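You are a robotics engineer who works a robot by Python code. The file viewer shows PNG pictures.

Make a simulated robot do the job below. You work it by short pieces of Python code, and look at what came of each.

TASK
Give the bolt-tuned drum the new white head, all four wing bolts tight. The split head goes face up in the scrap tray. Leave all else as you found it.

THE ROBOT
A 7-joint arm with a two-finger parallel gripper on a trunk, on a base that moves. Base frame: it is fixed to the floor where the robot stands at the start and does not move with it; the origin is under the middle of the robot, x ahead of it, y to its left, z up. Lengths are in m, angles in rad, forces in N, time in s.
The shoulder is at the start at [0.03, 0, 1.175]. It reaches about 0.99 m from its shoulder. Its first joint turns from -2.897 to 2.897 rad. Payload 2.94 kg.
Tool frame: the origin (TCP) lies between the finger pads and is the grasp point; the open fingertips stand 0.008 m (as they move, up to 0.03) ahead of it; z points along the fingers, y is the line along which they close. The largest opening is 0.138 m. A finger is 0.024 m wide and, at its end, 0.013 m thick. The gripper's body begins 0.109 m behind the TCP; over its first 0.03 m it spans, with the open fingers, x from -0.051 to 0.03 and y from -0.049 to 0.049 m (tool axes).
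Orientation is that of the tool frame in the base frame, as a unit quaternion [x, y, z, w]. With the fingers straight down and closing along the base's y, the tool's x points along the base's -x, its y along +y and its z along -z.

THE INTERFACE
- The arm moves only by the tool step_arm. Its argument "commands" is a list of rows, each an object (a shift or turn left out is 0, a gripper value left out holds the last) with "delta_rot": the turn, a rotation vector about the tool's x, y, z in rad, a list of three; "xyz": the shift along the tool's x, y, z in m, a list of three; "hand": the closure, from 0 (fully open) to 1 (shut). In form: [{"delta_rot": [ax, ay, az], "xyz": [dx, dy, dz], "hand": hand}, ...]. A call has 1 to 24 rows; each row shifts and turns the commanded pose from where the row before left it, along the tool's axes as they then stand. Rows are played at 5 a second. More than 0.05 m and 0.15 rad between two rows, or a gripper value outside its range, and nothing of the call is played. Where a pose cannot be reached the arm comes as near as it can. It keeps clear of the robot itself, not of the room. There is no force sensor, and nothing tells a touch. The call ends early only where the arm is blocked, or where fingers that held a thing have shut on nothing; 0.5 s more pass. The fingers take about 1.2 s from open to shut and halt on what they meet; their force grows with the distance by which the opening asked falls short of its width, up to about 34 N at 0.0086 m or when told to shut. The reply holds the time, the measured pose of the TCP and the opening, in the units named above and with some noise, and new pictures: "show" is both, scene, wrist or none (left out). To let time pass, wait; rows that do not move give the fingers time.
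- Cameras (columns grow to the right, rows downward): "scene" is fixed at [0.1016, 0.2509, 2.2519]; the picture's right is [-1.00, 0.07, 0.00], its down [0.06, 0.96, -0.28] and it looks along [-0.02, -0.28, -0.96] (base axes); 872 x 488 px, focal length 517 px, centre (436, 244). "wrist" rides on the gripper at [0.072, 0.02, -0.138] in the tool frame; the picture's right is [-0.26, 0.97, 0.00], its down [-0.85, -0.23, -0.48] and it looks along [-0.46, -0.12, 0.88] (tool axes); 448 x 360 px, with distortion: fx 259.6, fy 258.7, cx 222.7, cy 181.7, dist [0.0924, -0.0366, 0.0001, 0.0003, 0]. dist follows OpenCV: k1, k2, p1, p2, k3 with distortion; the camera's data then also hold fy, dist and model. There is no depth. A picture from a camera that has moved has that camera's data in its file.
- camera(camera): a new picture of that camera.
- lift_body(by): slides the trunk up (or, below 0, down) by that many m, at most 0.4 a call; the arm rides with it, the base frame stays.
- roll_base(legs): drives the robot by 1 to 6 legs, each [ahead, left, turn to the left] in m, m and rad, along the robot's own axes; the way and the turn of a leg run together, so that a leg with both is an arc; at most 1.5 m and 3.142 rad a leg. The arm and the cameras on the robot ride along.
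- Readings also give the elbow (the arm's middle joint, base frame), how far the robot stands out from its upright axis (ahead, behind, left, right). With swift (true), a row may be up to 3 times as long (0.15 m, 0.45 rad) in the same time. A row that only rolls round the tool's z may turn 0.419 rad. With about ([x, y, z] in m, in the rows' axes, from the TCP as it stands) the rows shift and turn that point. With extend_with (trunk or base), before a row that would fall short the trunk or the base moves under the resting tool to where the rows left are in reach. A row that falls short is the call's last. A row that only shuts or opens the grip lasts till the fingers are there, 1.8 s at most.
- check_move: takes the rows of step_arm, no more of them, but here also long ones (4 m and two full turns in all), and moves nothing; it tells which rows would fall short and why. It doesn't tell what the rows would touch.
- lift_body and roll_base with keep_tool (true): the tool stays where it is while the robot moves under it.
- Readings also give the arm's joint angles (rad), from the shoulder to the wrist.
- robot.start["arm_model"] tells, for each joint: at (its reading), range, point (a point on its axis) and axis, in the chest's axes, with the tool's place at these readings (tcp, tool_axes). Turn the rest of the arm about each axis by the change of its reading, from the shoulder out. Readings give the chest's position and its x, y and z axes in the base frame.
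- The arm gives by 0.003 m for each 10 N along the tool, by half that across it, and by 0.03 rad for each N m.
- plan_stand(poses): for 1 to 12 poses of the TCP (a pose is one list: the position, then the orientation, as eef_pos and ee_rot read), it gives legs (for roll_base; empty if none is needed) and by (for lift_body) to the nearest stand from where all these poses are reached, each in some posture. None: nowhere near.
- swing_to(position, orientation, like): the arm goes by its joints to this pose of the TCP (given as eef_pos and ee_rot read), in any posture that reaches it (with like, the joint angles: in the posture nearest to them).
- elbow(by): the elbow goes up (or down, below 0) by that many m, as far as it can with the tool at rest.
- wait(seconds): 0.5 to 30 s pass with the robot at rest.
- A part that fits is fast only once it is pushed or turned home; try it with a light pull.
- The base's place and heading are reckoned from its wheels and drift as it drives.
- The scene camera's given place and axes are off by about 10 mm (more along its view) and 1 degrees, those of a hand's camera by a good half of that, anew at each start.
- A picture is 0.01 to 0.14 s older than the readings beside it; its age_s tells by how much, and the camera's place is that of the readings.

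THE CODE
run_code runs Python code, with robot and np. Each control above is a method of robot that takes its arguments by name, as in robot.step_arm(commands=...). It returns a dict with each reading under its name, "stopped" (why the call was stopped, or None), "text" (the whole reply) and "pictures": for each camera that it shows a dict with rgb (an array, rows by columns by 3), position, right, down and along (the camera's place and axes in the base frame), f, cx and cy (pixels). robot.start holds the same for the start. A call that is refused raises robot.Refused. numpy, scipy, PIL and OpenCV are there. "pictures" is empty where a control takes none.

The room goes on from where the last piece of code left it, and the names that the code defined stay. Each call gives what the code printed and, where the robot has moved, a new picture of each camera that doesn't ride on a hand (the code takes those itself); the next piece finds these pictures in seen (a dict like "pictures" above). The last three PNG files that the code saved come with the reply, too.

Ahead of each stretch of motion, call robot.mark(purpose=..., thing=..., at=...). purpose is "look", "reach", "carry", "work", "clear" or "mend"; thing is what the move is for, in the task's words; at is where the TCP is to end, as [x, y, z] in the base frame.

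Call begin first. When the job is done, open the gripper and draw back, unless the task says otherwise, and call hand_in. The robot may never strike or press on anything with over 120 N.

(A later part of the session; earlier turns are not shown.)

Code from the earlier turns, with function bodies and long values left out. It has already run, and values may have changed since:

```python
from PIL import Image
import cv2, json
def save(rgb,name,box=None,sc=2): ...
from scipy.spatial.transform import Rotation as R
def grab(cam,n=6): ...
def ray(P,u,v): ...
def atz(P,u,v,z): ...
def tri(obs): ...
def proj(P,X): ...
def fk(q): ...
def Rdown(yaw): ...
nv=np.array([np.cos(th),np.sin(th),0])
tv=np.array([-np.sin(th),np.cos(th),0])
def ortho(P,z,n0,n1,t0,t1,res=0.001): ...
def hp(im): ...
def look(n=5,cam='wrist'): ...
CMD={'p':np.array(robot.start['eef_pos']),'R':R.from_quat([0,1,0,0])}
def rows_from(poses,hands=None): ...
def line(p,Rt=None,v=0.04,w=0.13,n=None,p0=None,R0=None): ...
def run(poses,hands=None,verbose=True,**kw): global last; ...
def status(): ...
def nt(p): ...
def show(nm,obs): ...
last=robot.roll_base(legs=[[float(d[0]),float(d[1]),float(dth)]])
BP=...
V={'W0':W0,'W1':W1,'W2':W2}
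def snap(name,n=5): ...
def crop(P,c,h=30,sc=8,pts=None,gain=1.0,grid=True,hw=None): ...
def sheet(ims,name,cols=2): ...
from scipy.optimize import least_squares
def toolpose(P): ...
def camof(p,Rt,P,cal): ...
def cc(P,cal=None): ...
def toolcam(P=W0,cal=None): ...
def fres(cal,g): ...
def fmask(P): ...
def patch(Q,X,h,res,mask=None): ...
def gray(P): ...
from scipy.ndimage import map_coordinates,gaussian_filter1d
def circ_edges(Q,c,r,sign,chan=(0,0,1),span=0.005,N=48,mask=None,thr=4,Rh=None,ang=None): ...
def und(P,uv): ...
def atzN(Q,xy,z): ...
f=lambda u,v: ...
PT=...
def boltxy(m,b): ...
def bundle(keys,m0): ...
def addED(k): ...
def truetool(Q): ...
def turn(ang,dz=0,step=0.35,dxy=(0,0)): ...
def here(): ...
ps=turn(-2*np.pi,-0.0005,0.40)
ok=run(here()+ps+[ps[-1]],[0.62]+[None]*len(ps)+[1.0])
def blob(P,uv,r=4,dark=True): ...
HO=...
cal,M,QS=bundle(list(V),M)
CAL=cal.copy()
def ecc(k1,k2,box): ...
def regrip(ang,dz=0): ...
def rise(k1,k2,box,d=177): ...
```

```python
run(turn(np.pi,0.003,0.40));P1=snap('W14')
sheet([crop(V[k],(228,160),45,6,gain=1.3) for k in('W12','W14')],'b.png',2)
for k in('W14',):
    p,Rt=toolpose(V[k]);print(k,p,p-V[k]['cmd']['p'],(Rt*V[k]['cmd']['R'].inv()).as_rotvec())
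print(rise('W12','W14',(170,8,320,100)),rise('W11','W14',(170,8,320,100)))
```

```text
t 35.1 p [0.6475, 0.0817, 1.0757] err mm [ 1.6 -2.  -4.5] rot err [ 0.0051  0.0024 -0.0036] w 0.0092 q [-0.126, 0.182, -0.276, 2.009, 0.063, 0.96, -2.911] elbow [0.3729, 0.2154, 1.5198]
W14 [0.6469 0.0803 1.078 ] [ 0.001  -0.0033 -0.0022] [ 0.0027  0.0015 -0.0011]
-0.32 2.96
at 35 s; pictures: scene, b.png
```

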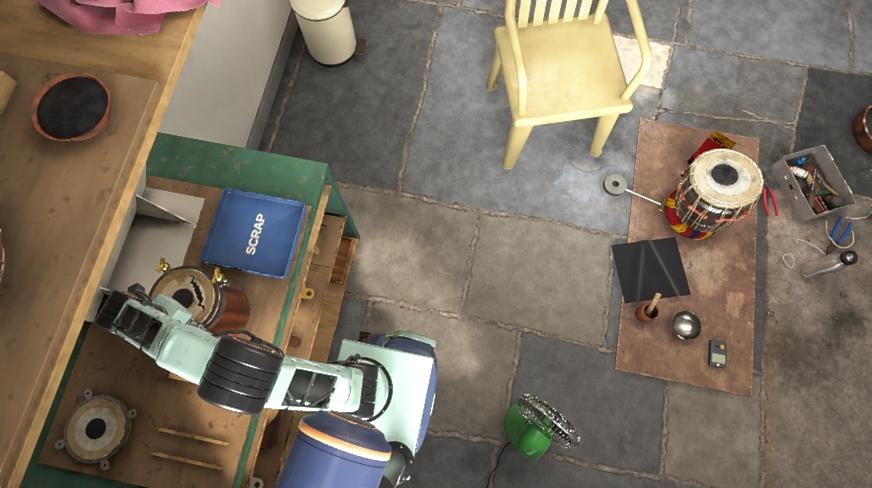

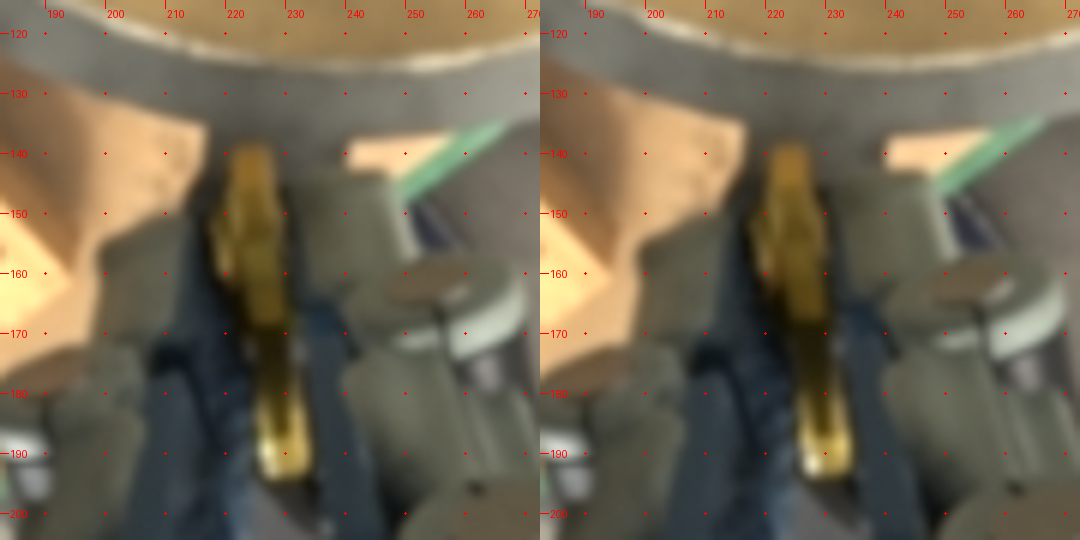

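```python
def relz(k,b):
    # tool height above the skin and lateral offset from the bolt, from the skin's circles
    addED0=[circ_edges(cc(k),M[:3],M[3],1,mask=fmask(V[k]),thr=20,N=160),circ_edges(cc(k),M[:3],M[4],-1,mask=fmask(V[k]),thr=8,N=160)]
    p,Rt=toolpose(V[k]);U=[und(V[k],e) if len(e) else None for e in addED0]
    def res(d):
        Q=camof(p+d[:3],R.from_rotvec(d[3:])*Rt,V[k],CAL)
        r=[d/np.array([.002]*3+[.002]*3)]
        for j in(0,1):
            if U[j] is not None:r.append((np.linalg.norm(atzN(Q,U[j],M[2])[:,:2]-M[:2],axis=1)-M[3+j])/.0004)
        return np.concatenate(r)
    o=least_squares(res,np.zeros(6),x_scale=1e-3,loss='soft_l1');return np.round((p+o.x[:3]-np.r_[BP[b],M[2]])*1e3,2)
ps=turn(0.001,-0.004)
p1,R1=ps[-1];CMDs=dict(CMD);CMD.update(p=p1,R=R1);back=turn(-2*np.pi,-0.001,0.40);CMD.update(CMDs)
ok=run(ps+ps+back+[back[-1]],[None,0.62]+[None]*len(back)+[1.0])
if ok:
    snap('W15')
    run(turn(np.pi,0.002,0.40));P1=snap('W16')
    for k in('W6','W7','W8','W9','W10','W11','W12','W13','W14','W15','W16'):
        p,Rt=toolpose(V[k]);print(k,relz(k,'C'),np.round((p-V[k]['cmd']['p'])*1e3,1),V[k]['cmd']['p'][2])
    sheet([crop(V[k],(228,160),45,6,gain=1.3) for k in('W9','W15','W10','W16')],'b.png',2)
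```

```text
t 40.3 p [0.6471, 0.0832, 1.0755] err mm [ 1.2 -0.5  0.3] rot err [ 0.0005 -0.0044  0.0017] w 0.0092 q [-0.981, 0.518, -1.375, 2.018, 0.586, 1.089, 2.885] elbow [0.4413, 0.3347, 1.4877]
t 42.6 p [0.6463, 0.083, 1.0771] err mm [ 0.4 -0.7 -0.1] rot err [ 0.0063 -0.0002  0.0036] w 0.0092 q [-0.51, 0.222, -0.709, 2.014, 0.182, 0.967, 0.112] elbow [0.3827, 0.2403, 1.5236]
W6 [-0.1  -0.35 37.6 ] [ 2.2  0.4 -0.3] 1.072
W7 [-2.1   1.38 39.75] [ 1.4 -0.3  0.1] 1.072
W8 [-0.11 -0.23 38.08] [ 1.3 -0.2 -1.3] 1.0735000000000001
W9 [-0.36 -0.33 38.69] [ 0.4 -0.6 -0.1] 1.0730000000000002
W10 [-0.2  -0.28 39.35] [ 0.7  0.1 -0.6] 1.0745000000000002
W11 [ 0.06 -0.3  40.53] [ 0.5 -0.7 -1.7] 1.0760000000000003
W12 [-0.08 -0.52 40.88] [0.5 0.3 0.4] 1.0742000000000003
W13 [-0.48 -0.1  41.4 ] [ 1.8 -0.6 -0.8] 1.0772000000000002
W14 [-0.16 -0.82 42.93] [ 1.  -3.3 -2.2] 1.0802
W15 [ 0.14 -0.93 42.51] [ 0.9 -1.7  1.3] 1.0752000000000002
W16 [-1.14  0.11 43.02] [-0.6 -0.4  0.1] 1.0772000000000002
at 43 s; pictures: scene, b.png
```

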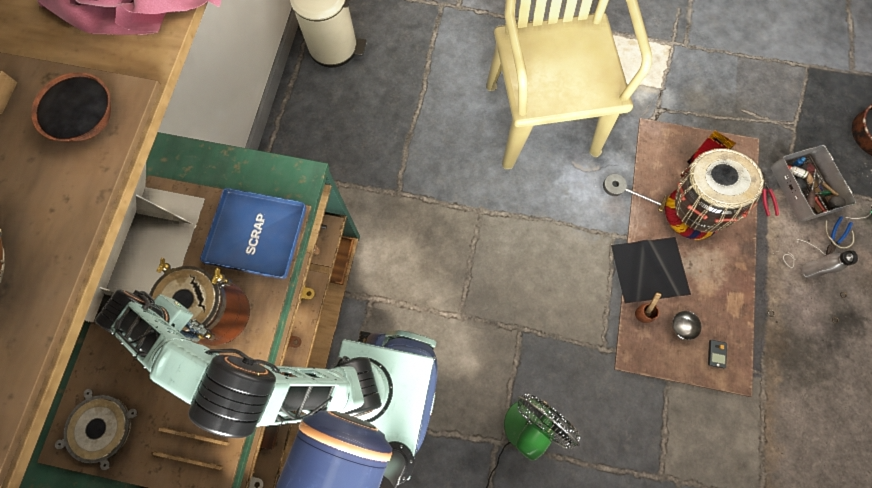

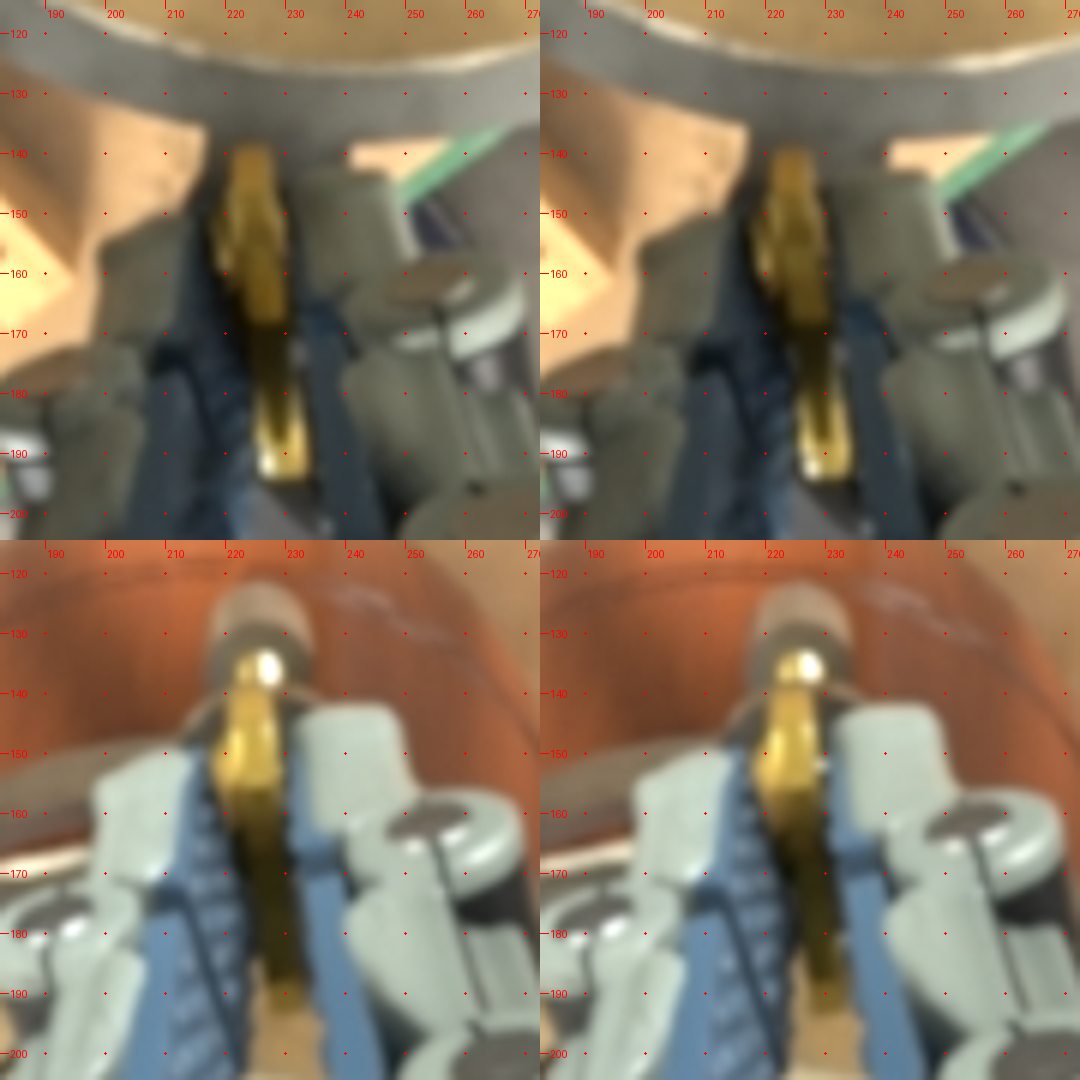

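```python
run(turn(np.pi,0.003,0.40));P1=snap('W17')
for k in('W16','W17'):
    p,Rt=toolpose(V[k]);print(k,relz(k,'C'),np.round((p-V[k]['cmd']['p'])*1e3,1),V[k]['cmd']['p'][2])
sheet([crop(V[k],(228,160),45,6,gain=1.3) for k in('W15','W17')],'b.png',2)
```

```text
t 44.6 p [0.6472, 0.0834, 1.0769] err mm [ 1.3 -0.3 -3.3] rot err [-0.0032 -0.0031  0.0017] w 0.0092 q [-0.147, 0.176, -0.291, 2.019, 0.059, 0.949, -2.913] elbow [0.374, 0.2168, 1.5219]
W16 [-1.14  0.11 43.02] [-0.6 -0.4  0.1] 1.0772000000000002
W17 [ 0.13 -0.72 42.95] [ 1.7 -0.6 -2.7] 1.0802
at 45 s; pictures: scene, b.png
```

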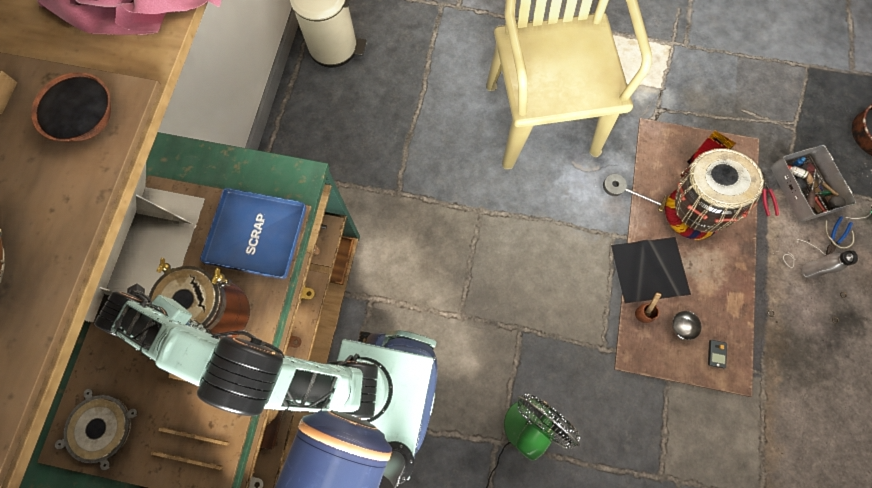

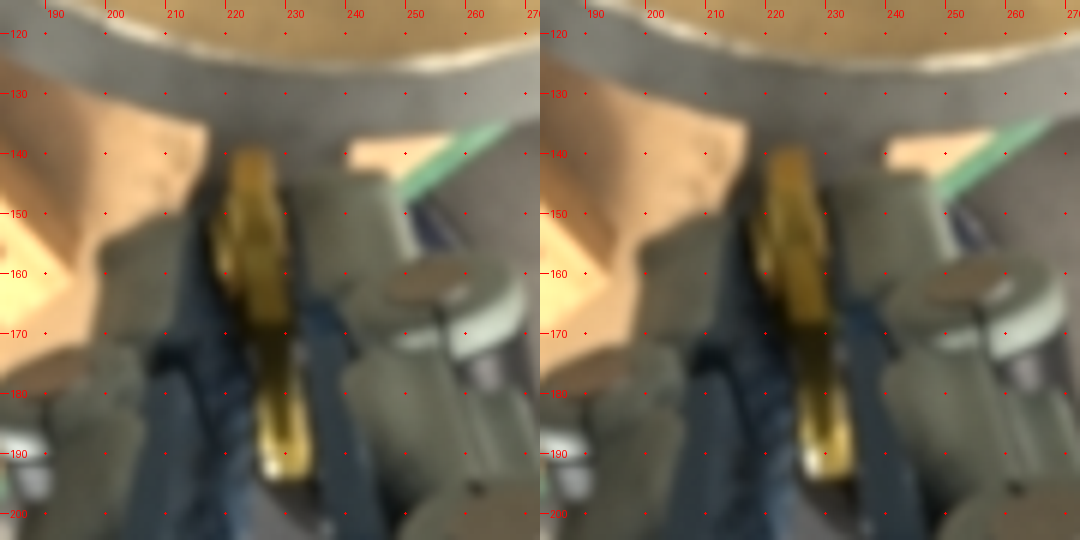

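```python
def direct(k1,k2,use_floor=True):
    Q1=cc(k1);p,Rt=toolpose(V[k2]);m=fmask(V[k1])
    def prep(k): g=gray(V[k]);return cv2.GaussianBlur(g,(0,0),1)-cv2.GaussianBlur(g,(0,0),5)
    g1,g2=prep(k1),prep(k2)
    vv,uu=np.mgrid[10:350:2,10:438:2];uv=np.stack([uu.ravel(),vv.ravel()],1);uv=uv[m[uv[:,1],uv[:,0]]>0];xy=und(V[k1],uv)
    Xs=atzN(Q1,xy,M[2]);rs=np.linalg.norm(Xs[:,:2]-M[:2],axis=1);sk=rs<0.069
    Xb=atzN(Q1,xy,0.786);bd=(rs>0.1)&(Xb@nv>0.53)&(Xb@tv>0.42)&(Xb@tv<0.75)&(Xb@nv<0.8)
    out=[]
    for sel in(('s',),('b',),('s','b')):
        X=np.concatenate([Xs[sk] if s=='s' else Xb[bd] for s in sel]);U=np.concatenate([uv[sk] if s=='s' else uv[bd] for s in sel]);I=g1[U[:,1],U[:,0]]
        def res(d):
            Q=camof(p+d[:3],R.from_rotvec(d[3:])*Rt,V[k2],CAL);w=proj(Q,X)
            return np.r_[(map_coordinates(g2,[w[:,1],w[:,0]],order=1,output=float)-I)/0.02,d[3:]/0.003]
        o=least_squares(res,np.zeros(6),x_scale=1e-3,loss='soft_l1',diff_step=None)
        out.append(np.round((p+o.x[:3]-toolpose(V[k1])[0])*1e3,2))
    Wm=ecc(k1,k2,(216,134,238,200))
    return out,np.round(Wm@np.array([224,141,1])-[224,141],2),np.round(Wm@np.array([229,193,1])-[229,193],2)
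for k in('W9','W11','W12','W14','W15','W17'): print(k,direct('W8',k))
for k in('W8','W9','W11','W12','W14','W15','W17'):
    y=V[k]['rgb'][...,0]-V[k]['rgb'][...,2];r=[]
    for sl,u0,u1,sg in((slice(133,146),222,227,1),(slice(189,201),227,232,-1)):
        g=np.clip(sg*np.diff(y[sl,u0:u1].mean(1)),0,None)**2;r.append((g*(np.arange(len(g))+sl.start+.5)).sum()/g.sum())
    print(k,np.round(r,2),round(r[1]-r[0],2))
```

```text
W9 ([array([-0.07,  0.02,  0.31]), array([ 0.25, -0.29,  0.2 ]), array([-0.08, -0.03,  0.33])], array([1.69, 0.9 ]), array([-0.35, -0.33]))
W11 ([array([0.18, 0.02, 1.46]), array([ 0.47, -0.08,  1.69]), array([ 0.13, -0.02,  1.45])], array([0.94, 0.65]), array([ 0.16, -0.34]))
W12 ([array([ 0.28, -0.13,  2.54]), array([ 0.04, -0.11,  2.53]), array([ 0.24, -0.18,  2.51])], array([0.33, 0.65]), array([ 0.09, -0.68]))
W14 ([array([ 0.32, -0.08,  3.7 ]), array([ 0.21, -1.19,  3.83]), array([ 0.3 , -0.27,  3.87])], array([1.23, 1.4 ]), array([ 0.31, -1.04]))
W15 ([array([ 0.56, -0.48,  3.75]), array([-0.04, -0.52,  3.4 ]), array([ 0.47, -0.57,  3.68])], array([0.5 , 0.56]), array([ 0.1 , -0.41]))
W17 ([array([ 0.56, -0.32,  4.87]), array([-0.34,  0.04,  5.67]), array([ 0.53, -0.43,  4.85])], array([0.46, 1.41]), array([ 0.62, -0.82]))
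W8 [139.3  194.49] 55.19
W9 [139.09 194.24] 55.15
W11 [139.14 193.92] 54.77
W12 [139.06 193.98] 54.92
W14 [139.01 193.28] 54.27
W15 [139.65 193.66] 54.01
W17 [139.59 193.79] 54.2
at 45 s; pictures: none, as the robot has not moved
```

```python
def regrip(ang,dz=0):
    p1=CMD['p']+[0,0,dz];R1=CMD['R'];CMDs=dict(CMD);CMD.update(p=p1);back=turn(ang,0,0.40);CMD.update(CMDs)
    return run([(p1,R1),(p1,R1)]+back+[back[-1]],[0.62,0.62]+[None]*len(back)+[1.0])
if regrip(-2*np.pi,-0.004):
    snap('W18')
    run(turn(np.pi,0.003,0.40));snap('W19')
    p,Rt=toolpose(V['W19']);print(np.round((p-CMD['p'])*1e3,1))
    for a,b in(('W10','W13'),('W10','W16'),('W10','W19'),('W8','W18')):print(b,direct(a,b)[0])
```

```text
t 49.4 p [0.6471, 0.0833, 1.0766] err mm [ 1.2 -0.4  0.4] rot err [ 0.0036 -0.0077 -0.0002] w 0.0092 q [-1.0, 0.574, -1.431, 2.018, 0.648, 1.124, 2.831] elbow [0.4494, 0.3474, 1.4715]
t 51.5 p [0.6478, 0.0829, 1.0801] err mm [ 1.9 -0.8  0.9] rot err [ 0.0024 -0.0051 -0.0021] w 0.0092 q [-0.553, 0.223, -0.757, 2.011, 0.19, 0.972, 0.108] elbow [0.3826, 0.2465, 1.5205]
[-0.5 -0.5  0.3]
W13 [array([-0.78,  1.91,  3.44]), array([-0.86,  0.06,  1.61]), array([-1.29,  1.63,  2.55])]
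W16 [array([-1.21,  1.56,  3.78]), array([-1.28, -0.82,  4.55]), array([-1.69,  1.46,  4.06])]
W19 [array([-2.84,  5.21, 14.1 ]), array([-0.8 , -1.5 ,  7.34]), array([-2.17,  3.64,  8.71])]
W18 [array([ 0.37, -0.5 ,  4.6 ]), array([-0.11, -0.35,  4.73]), array([ 0.36, -0.58,  4.6 ])]
at 51 s; pictures: scene
```

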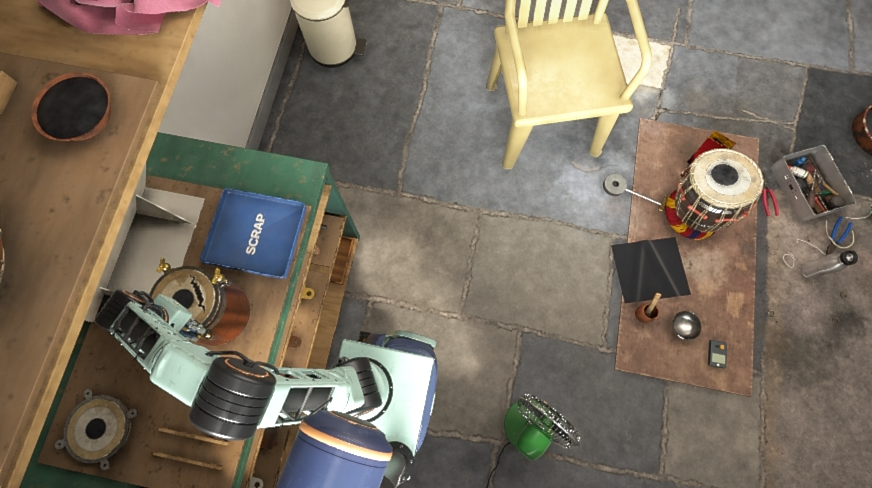

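```python
HOLE={n:tri([(QS[k],*uv) for k,uv in PT[n].items()])[0] for n in('h1','h2','h3','h4')};print(HOLE)
robot.mark(purpose='carry',thing='first wing bolt',at=[float(HOLE['h1'][0]),float(HOLE['h1'][1]),0.88])
run(line(CMD['p']+[0,0,0.005]))
if last['eef_pos'][2]>CMD['p'][2]-0.0022:
    run(line([*CMD['p'][:2],1.148],v=0.02))
P=snap('W20');save(P['rgb'],'a.png',None,2.5)
sheet([crop(P,(228,160),45,10,proj(toolcam(),[[0,0,z] for z in(.05,.06,.07,.08,.09,.1)]),gain=1.2)],'b.png',1)
```

```text
{'h1': array([0.6528, 0.1976, 0.8264]), 'h2': array([0.7012, 0.184 , 0.8263]), 'h3': array([0.7495, 0.1703, 0.8261]), 'h4': array([0.7976, 0.1565, 0.8266])}
t 52.0 p [0.6476, 0.0833, 1.0845] err mm [ 1.7 -0.4  0.3] rot err [ 0.0024 -0.0051 -0.0021] w 0.0092 q [-0.56, 0.211, -0.759, 2.005, 0.18, 0.986, 0.12] elbow [0.379, 0.2449, 1.5216]
t 53.2 p [0.6444, 0.0846, 1.1499] err mm [-1.5  0.9  1.9] rot err [ 0.0017 -0.007  -0.0021] w 0.0092 q [-0.588, 0.112, -0.761, 1.899, 0.089, 1.159, 0.201] elbow [0.349, 0.2393, 1.5291]
at 53 s; pictures: scene, a.png, b.png
```

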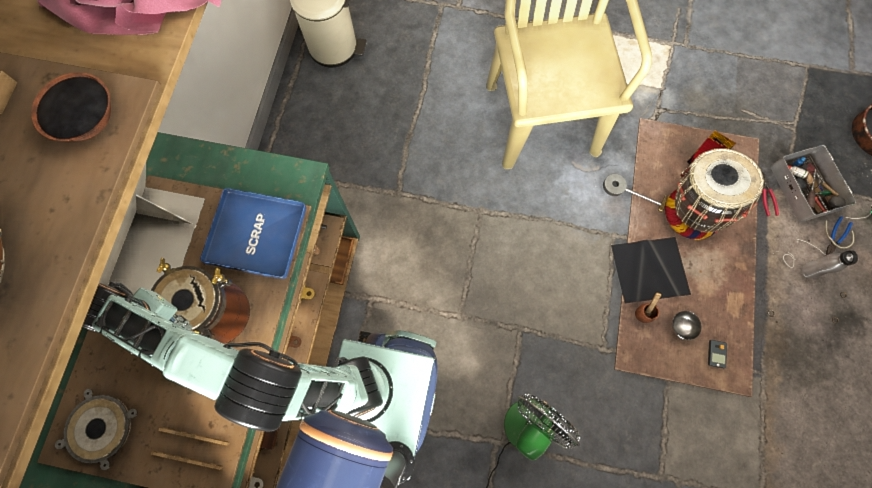

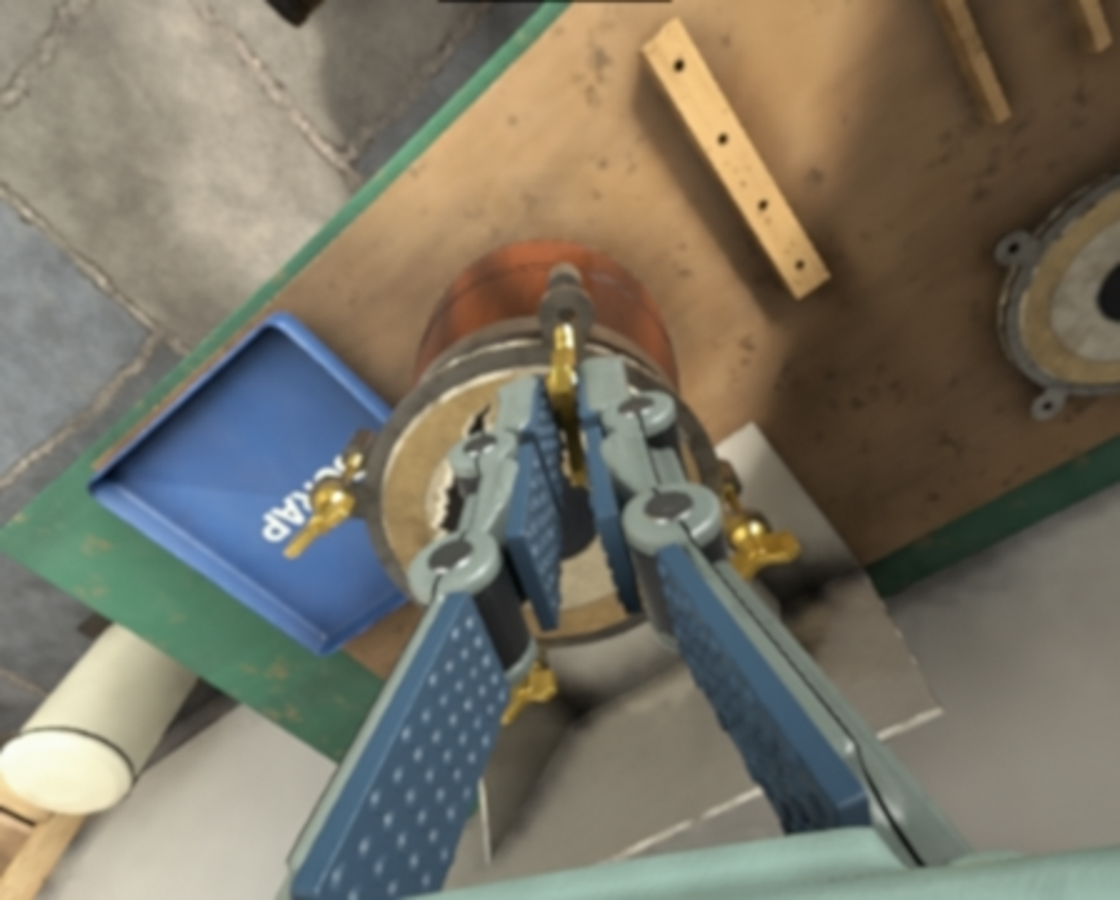

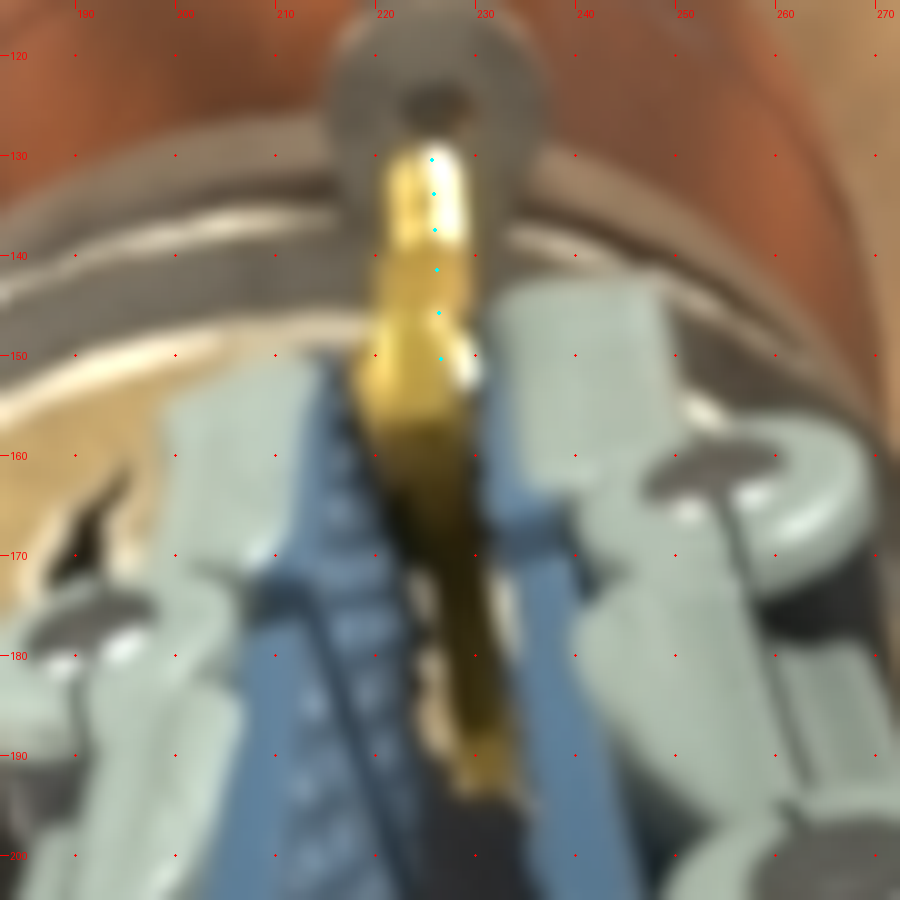

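```python
from scipy.special import comb
def bez(ctrl,Rt=None,v=0.042,w=0.13,rs=(0,1),yaw=None,ease=True):
    C=np.array([CMD['p']]+[np.array(c,float) for c in ctrl]);n=len(C)-1;u=np.linspace(0,1,400)[:,None]
    X=sum(comb(n,i)*u**i*(1-u)**(n-i)*C[i] for i in range(n+1));s=np.r_[0,np.cumsum(np.linalg.norm(np.diff(X,axis=0),axis=1))]
    R0=CMD['R'];rv=(R0.inv()*Rt).as_rotvec() if Rt is not None else np.array([0,0,-(yaw or 0.)])
    for N in range(2,80):
        tt=np.arange(N+1)/N;e=0.5*tt+0.5*(0.5-0.5*np.cos(np.pi*tt)) if ease else tt;er=np.clip((tt-rs[0])/(rs[1]-rs[0]),0,1)
        if np.diff(e).max()*s[-1]<=v and np.diff(er).max()*np.linalg.norm(rv)<=w:break
    return [(np.array([np.interp(a*s[-1],s,X[:,j]) for j in range(3)]),R0*R.from_rotvec(rv*b)) for a,b in zip(e[1:],er[1:])]
errs=np.array([(toolpose(V[k])[1]*V[k]['cmd']['R'].inv()).as_rotvec() for k in list(V)[4:]]);print(errs.mean(0),errs.std(0))
CMD['R']=R.from_rotvec([*errs.mean(0)[:2],0])*CMD['R'];CMD['p']=CMD['p']+[0.0008,-0.0002,-0.0002]
h=HOLE['h1']
ps=bez([[*h[:2],1.155],[*h[:2],1.10],[*h[:2],0.948]],Rdown(-0.28))
print(len(ps),robot.check_move(commands=rows_from(ps))['text'])
run(ps);P=snap('W21');save(P['rgb'],'a.png',None,2.5)
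def tipview(P,name='b.png',zs=(.095,.12),c=(226,130)): sheet([crop(P,c,25,18,proj(toolcam(),[[0,0,z] for z in zs]),gain=1.1)],name,1)
tipview(P);print(toolpose(P)[0])
```

```text
[ 0.0023 -0.0025  0.0009] [0.0022 0.0027 0.0022]
9 every row is in reach
t 55.5 p [0.6519, 0.1956, 0.9494] err mm [-0.9 -2.   1.4] rot err [0.    0.    0.001] w 0.0092 q [-0.595, 0.407, -0.489, 2.213, 0.339, 0.593, -0.148] elbow [0.4473, 0.2773, 1.4908]
[0.6491 0.1965 0.95  ]
at 55 s; pictures: scene, a.png, b.png
```

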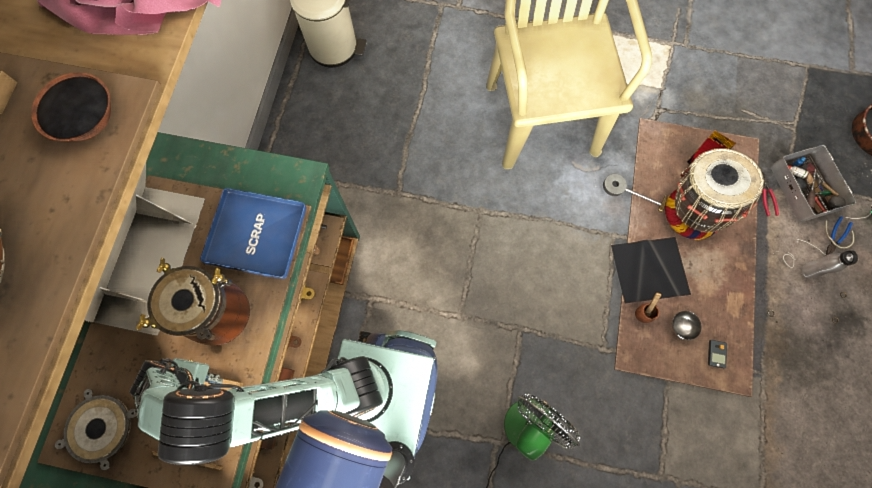

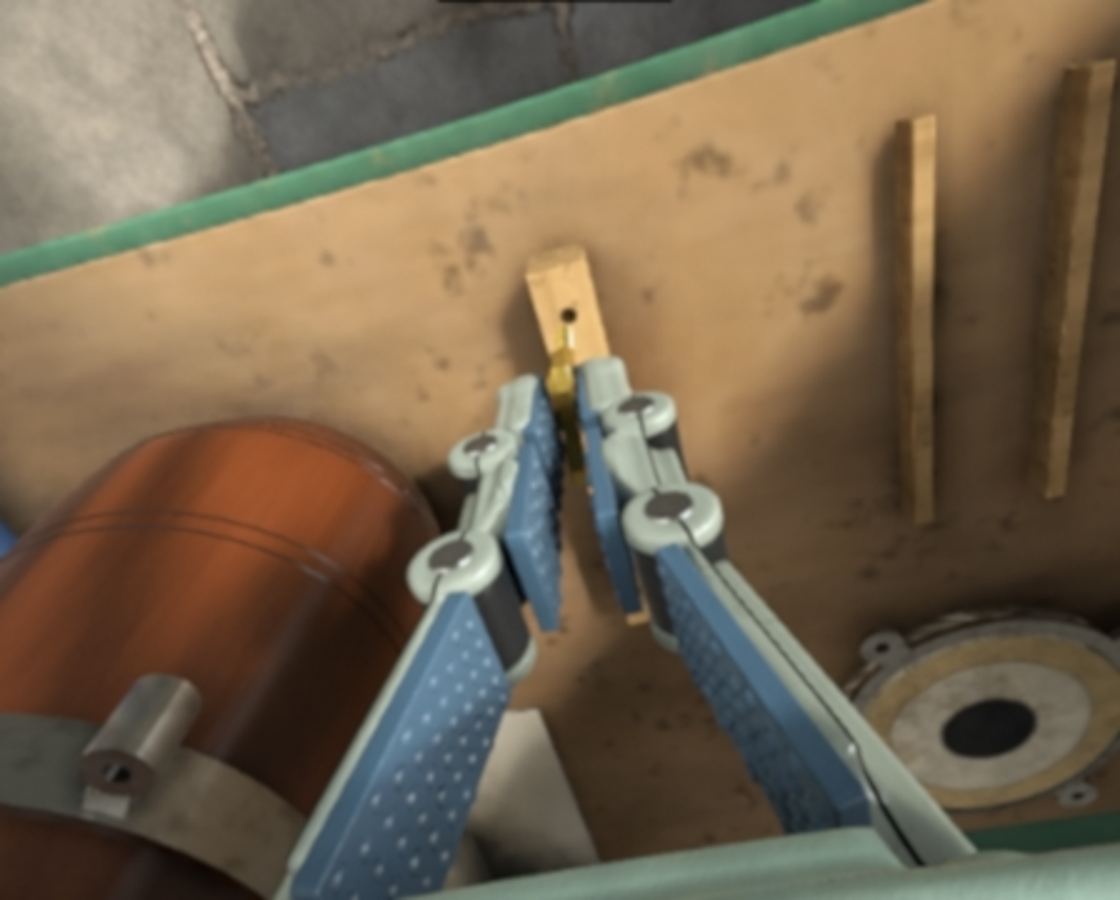

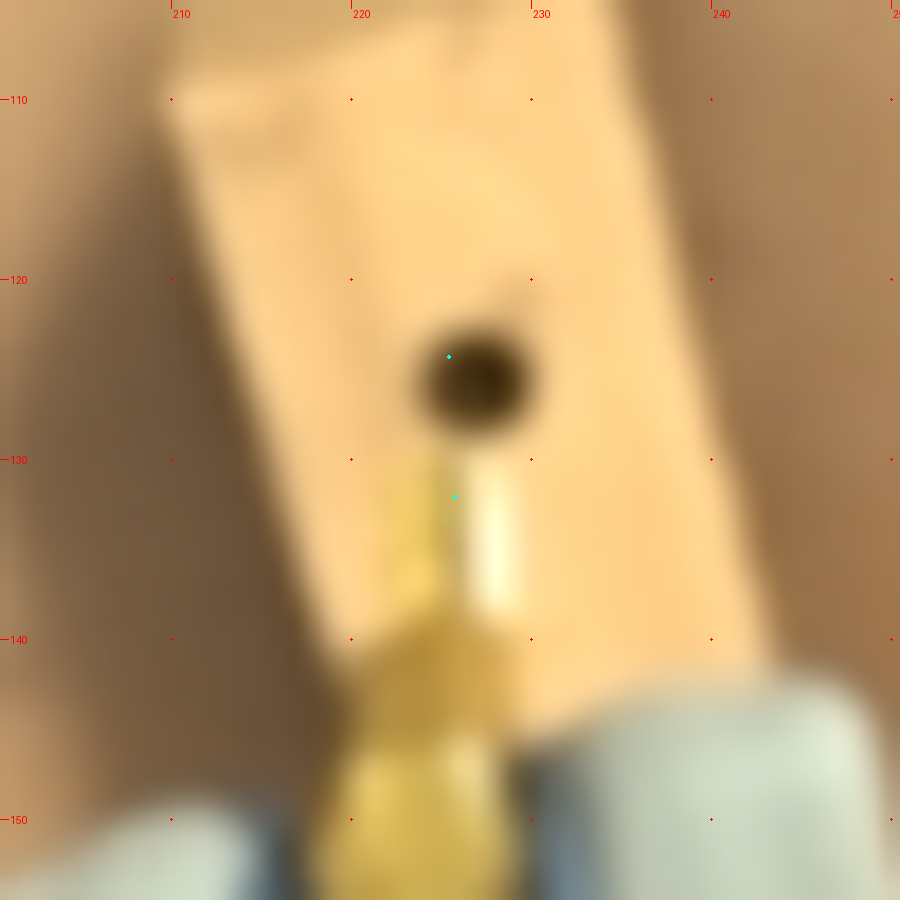

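```python
def offs(P,uv,z,tip=(0,0)):
    p,Rt=toolpose(P);X=atz(cc(P),*uv,z);T=p+Rt.apply([tip[0],tip[1],0.095]);return X-T
uv=blob(P,(226.9,125.7),5);d=offs(P,uv,0.8263,(0,-0.0003));print(uv,d*1e3)
run(line(CMD['p']+[d[0],d[1],-0.021],v=0.011));P=snap('W22');tipview(P,zs=(.095,.102));print(toolpose(P)[0])
```

```text
(np.float64(227.0286311382225), np.float64(125.74795832263185)) [  3.139    0.4168 -28.6957]
t 56.2 p [0.6559, 0.1978, 0.928] err mm [-0.1 -0.2  1. ] rot err [ 0.     0.    -0.001] w 0.0092 q [-0.56, 0.464, -0.447, 2.206, 0.382, 0.546, -0.182] elbow [0.4634, 0.2794, 1.4821]
[0.6538 0.196  0.9291]
at 56 s; pictures: scene, b.png
```

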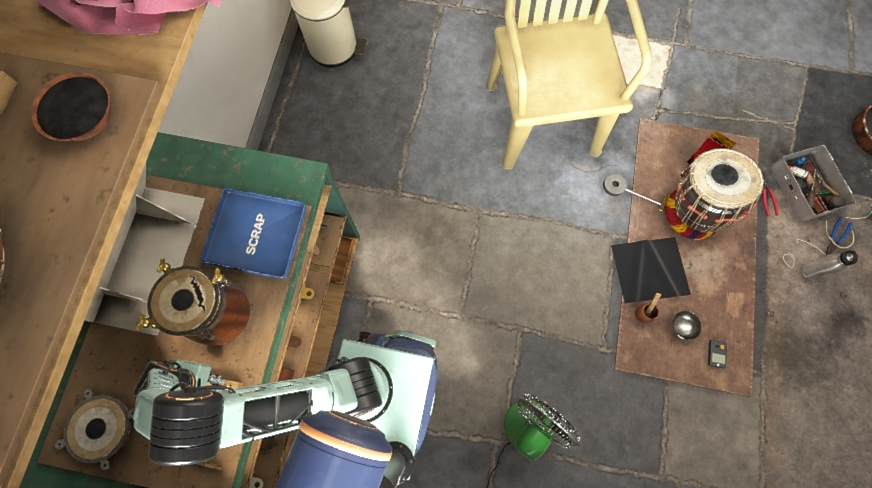

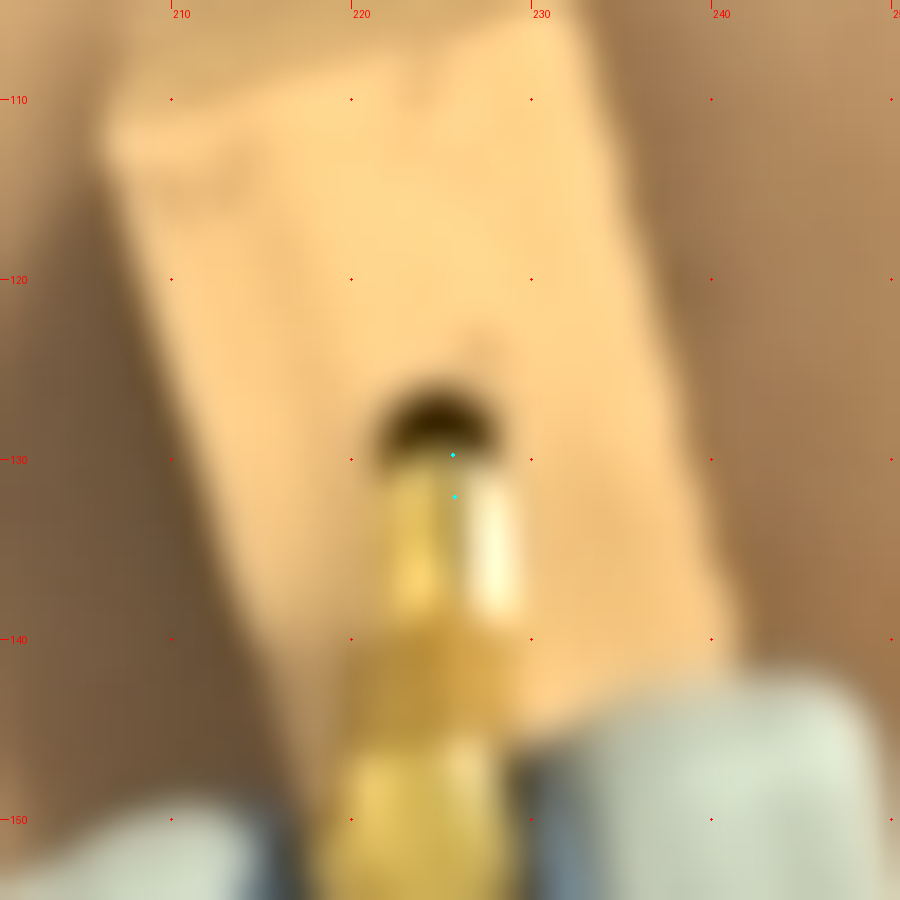

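```python
d=offs(P,(224.8,129.3),0.8263,(0,-0.0003));print(d*1e3)
p1=CMD['p']+[d[0],d[1],-0.005]
run([(p1,CMD['R'])]+line(p1+[0,0,-0.009],p0=p1,v=0.005));P=snap('W23');print(toolpose(P)[0])
if last['eef_pos'][2]<CMD['p'][2]+0.003:
    run(line(CMD['p']+[0,0,-0.011],v=0.006));P=snap('W24');print(toolpose(P)[0])
tipview(P,zs=(.095,CMD['p'][2]+0.001-0.8263))
```

```text
[-0.58   -0.2869 -7.7797]
t 57.1 p [0.6547, 0.1959, 0.9129] err mm [-0.7 -1.8 -0.1] rot err [ 0.     0.    -0.001] w 0.0092 q [-0.534, 0.497, -0.419, 2.21, 0.41, 0.508, -0.206] elbow [0.4755, 0.2767, 1.4772]
[0.6548 0.1972 0.9141]
t 57.8 p [0.6555, 0.1969, 0.9039] err mm [ 0.1 -0.8  1.9] rot err [ 0.     0.    -0.001] w 0.0092 q [-0.517, 0.524, -0.398, 2.208, 0.428, 0.487, -0.222] elbow [0.4836, 0.2773, 1.4701]
[0.6553 0.1969 0.9045]
at 58 s; pictures: scene, b.png
```

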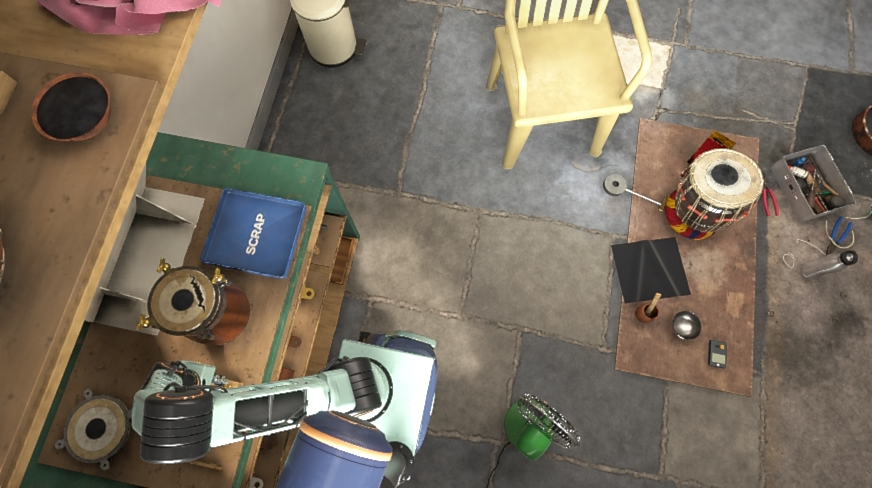

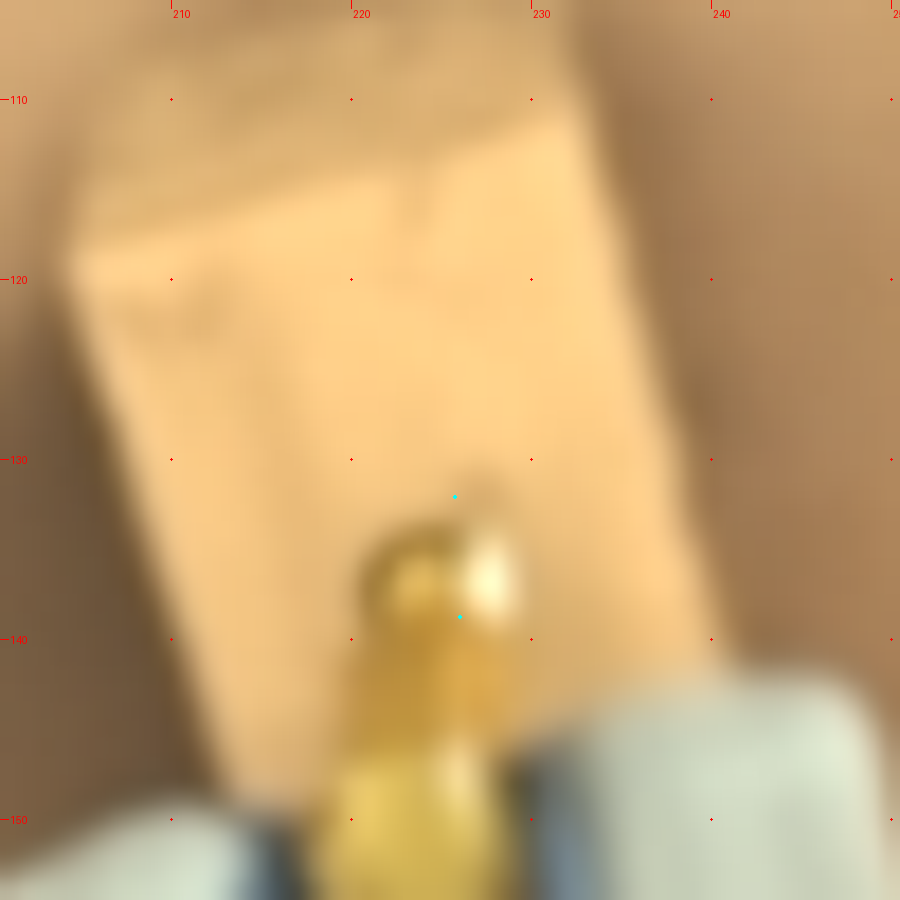

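```python
run(line(CMD['p']+[-0.0016,-0.0005,-0.007],v=0.004));P=snap('W25');print(toolpose(P)[0])
tipview(P,zs=(.095,CMD['p'][2]+0.001-0.8263))
def wingang(k,e1,e2,z=1.057):
    a=atz(cc(k),*e1,z);b=atz(cc(k),*e2,z);return np.arctan2(*(a-b)[1::-1])%np.pi-np.pi/2,np.linalg.norm(a-b)
ims=[]
for k in('W0','W3','W4','W20'):
    ims.append(Image.fromarray(ortho(cc(k),1.057,0.55,0.79,0.065,0.305,0.0005)))
sheet(ims,'a.png')
```

```text
t 58.4 p [0.6546, 0.1959, 0.8951] err mm [ 0.8 -1.3  0.1] rot err [ 0.004  -0.0006 -0.001 ] w 0.0092 q [-0.496, 0.538, -0.377, 2.213, 0.445, 0.463, -0.241] elbow [0.4893, 0.2739, 1.4656]
[0.6525 0.1969 0.896 ]
at 58 s; pictures: scene, b.png, a.png
```

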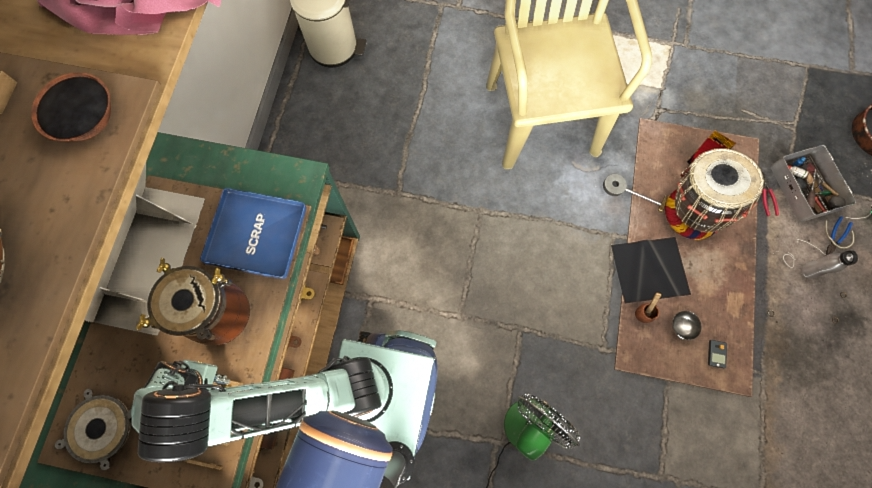

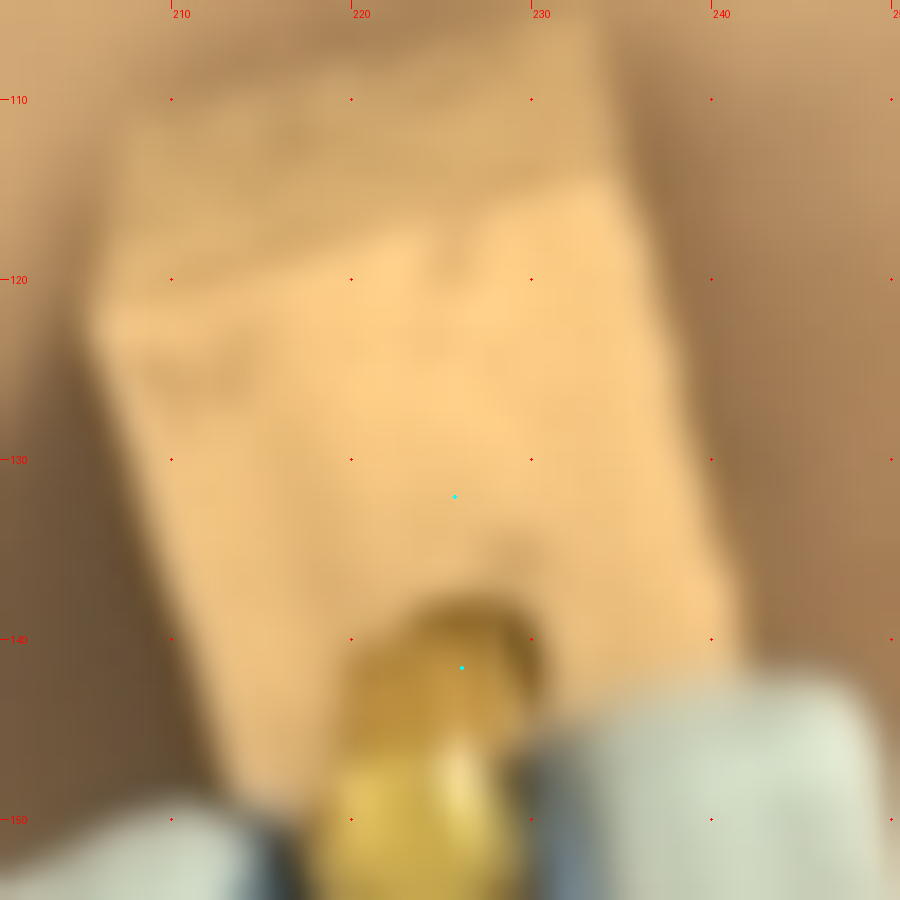

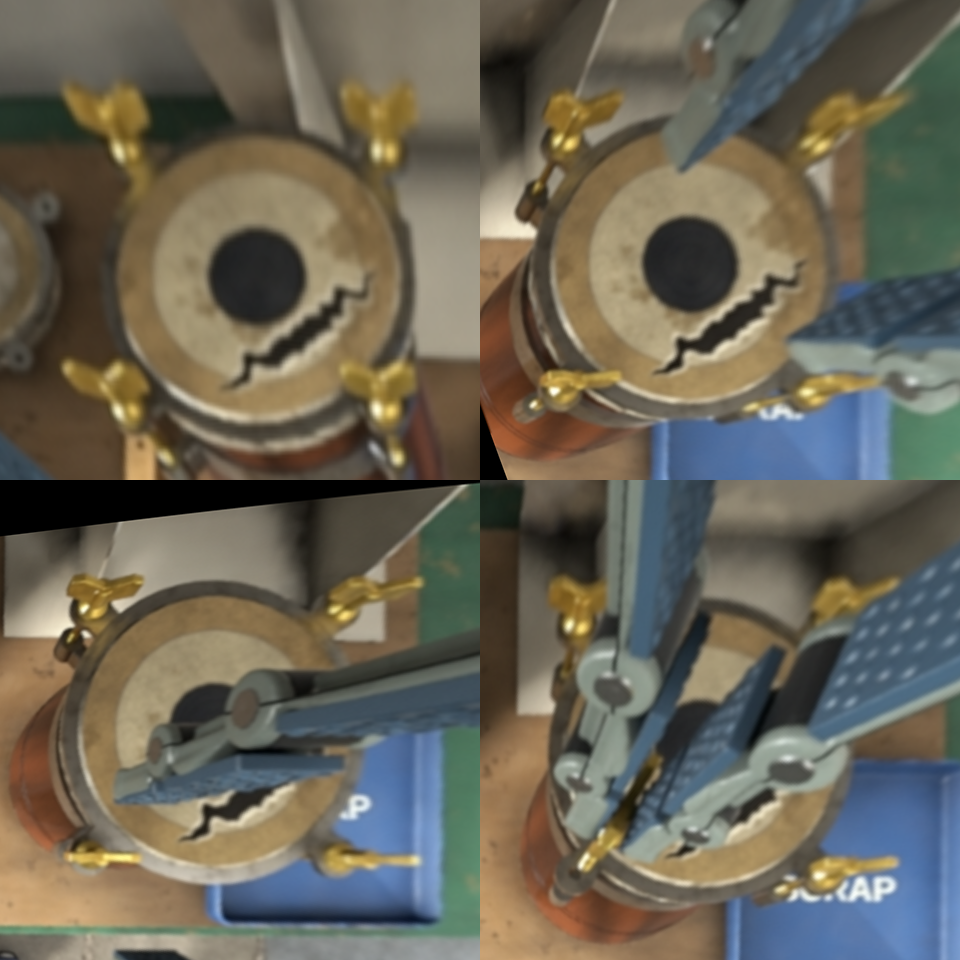

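```python
run([(CMD['p']+[0,0,-0.004],CMD['R'])]);print(toolpose(snap('W26'))[0])
robot.mark(purpose='clear',thing='first wing bolt',at=[float(CMD['p'][0]),float(CMD['p'][1]),0.95])
run(here(),[0.75]);P=snap('W27')
sheet([crop(V[k],(228,160),45,6,gain=1.2) for k in('W26','W27')],'b.png',2)
def to_bolt(b,yaw,z=1.073):
    p=CMD['p'];return bez([[*p[:2],1.10],[*p[:2],1.20],[*BP[b],1.19],[*BP[b],1.15],[*BP[b],z]],Rdown(yaw),rs=(0.12,0.88),v=0.046,w=0.145)
ps=to_bolt('A',-0.28-np.pi/2)
print(np.array([nt(p) for p,_ in ps]));print(robot.check_move(commands=rows_from(ps))['text'])
```

```text
t 59.0 p [0.6546, 0.1968, 0.8902] err mm [ 0.8 -0.4 -0.8] rot err [ 0.002  -0.0003 -0.001 ] w 0.0092 q [-0.49, 0.55, -0.37, 2.211, 0.45, 0.452, -0.244] elbow [0.4917, 0.2741, 1.4696]
[0.6532 0.1963 0.8914]
t 59.8 p [0.6545, 0.1968, 0.8901] err mm [ 0.7 -0.4 -0.9] rot err [ 0.002  -0.0003 -0.001 ] w 0.034 q [-0.49, 0.55, -0.37, 2.213, 0.45, 0.452, -0.244] elbow [0.4917, 0.2741, 1.4696]
[[0.5779 0.3639 0.9108]
 [0.578  0.3637 0.9357]
 [0.5785 0.3629 0.9655]
 [0.5801 0.3604 0.9996]
 [0.5838 0.3546 1.0369]
 [0.5915 0.3427 1.0751]
 [0.6047 0.3221 1.1101]
 [0.6233 0.293  1.137 ]
 [0.6451 0.2591 1.1541]
 [0.6678 0.2237 1.1622]
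 [0.6899 0.1894 1.1626]
 [0.71   0.158  1.1557]
 [0.7264 0.1324 1.1405]
 [0.7361 0.1174 1.1171]
 [0.7388 0.1131 1.0928]
 [0.739  0.1128 1.073 ]]
every row is in reach
at 60 s; pictures: scene, b.png
```

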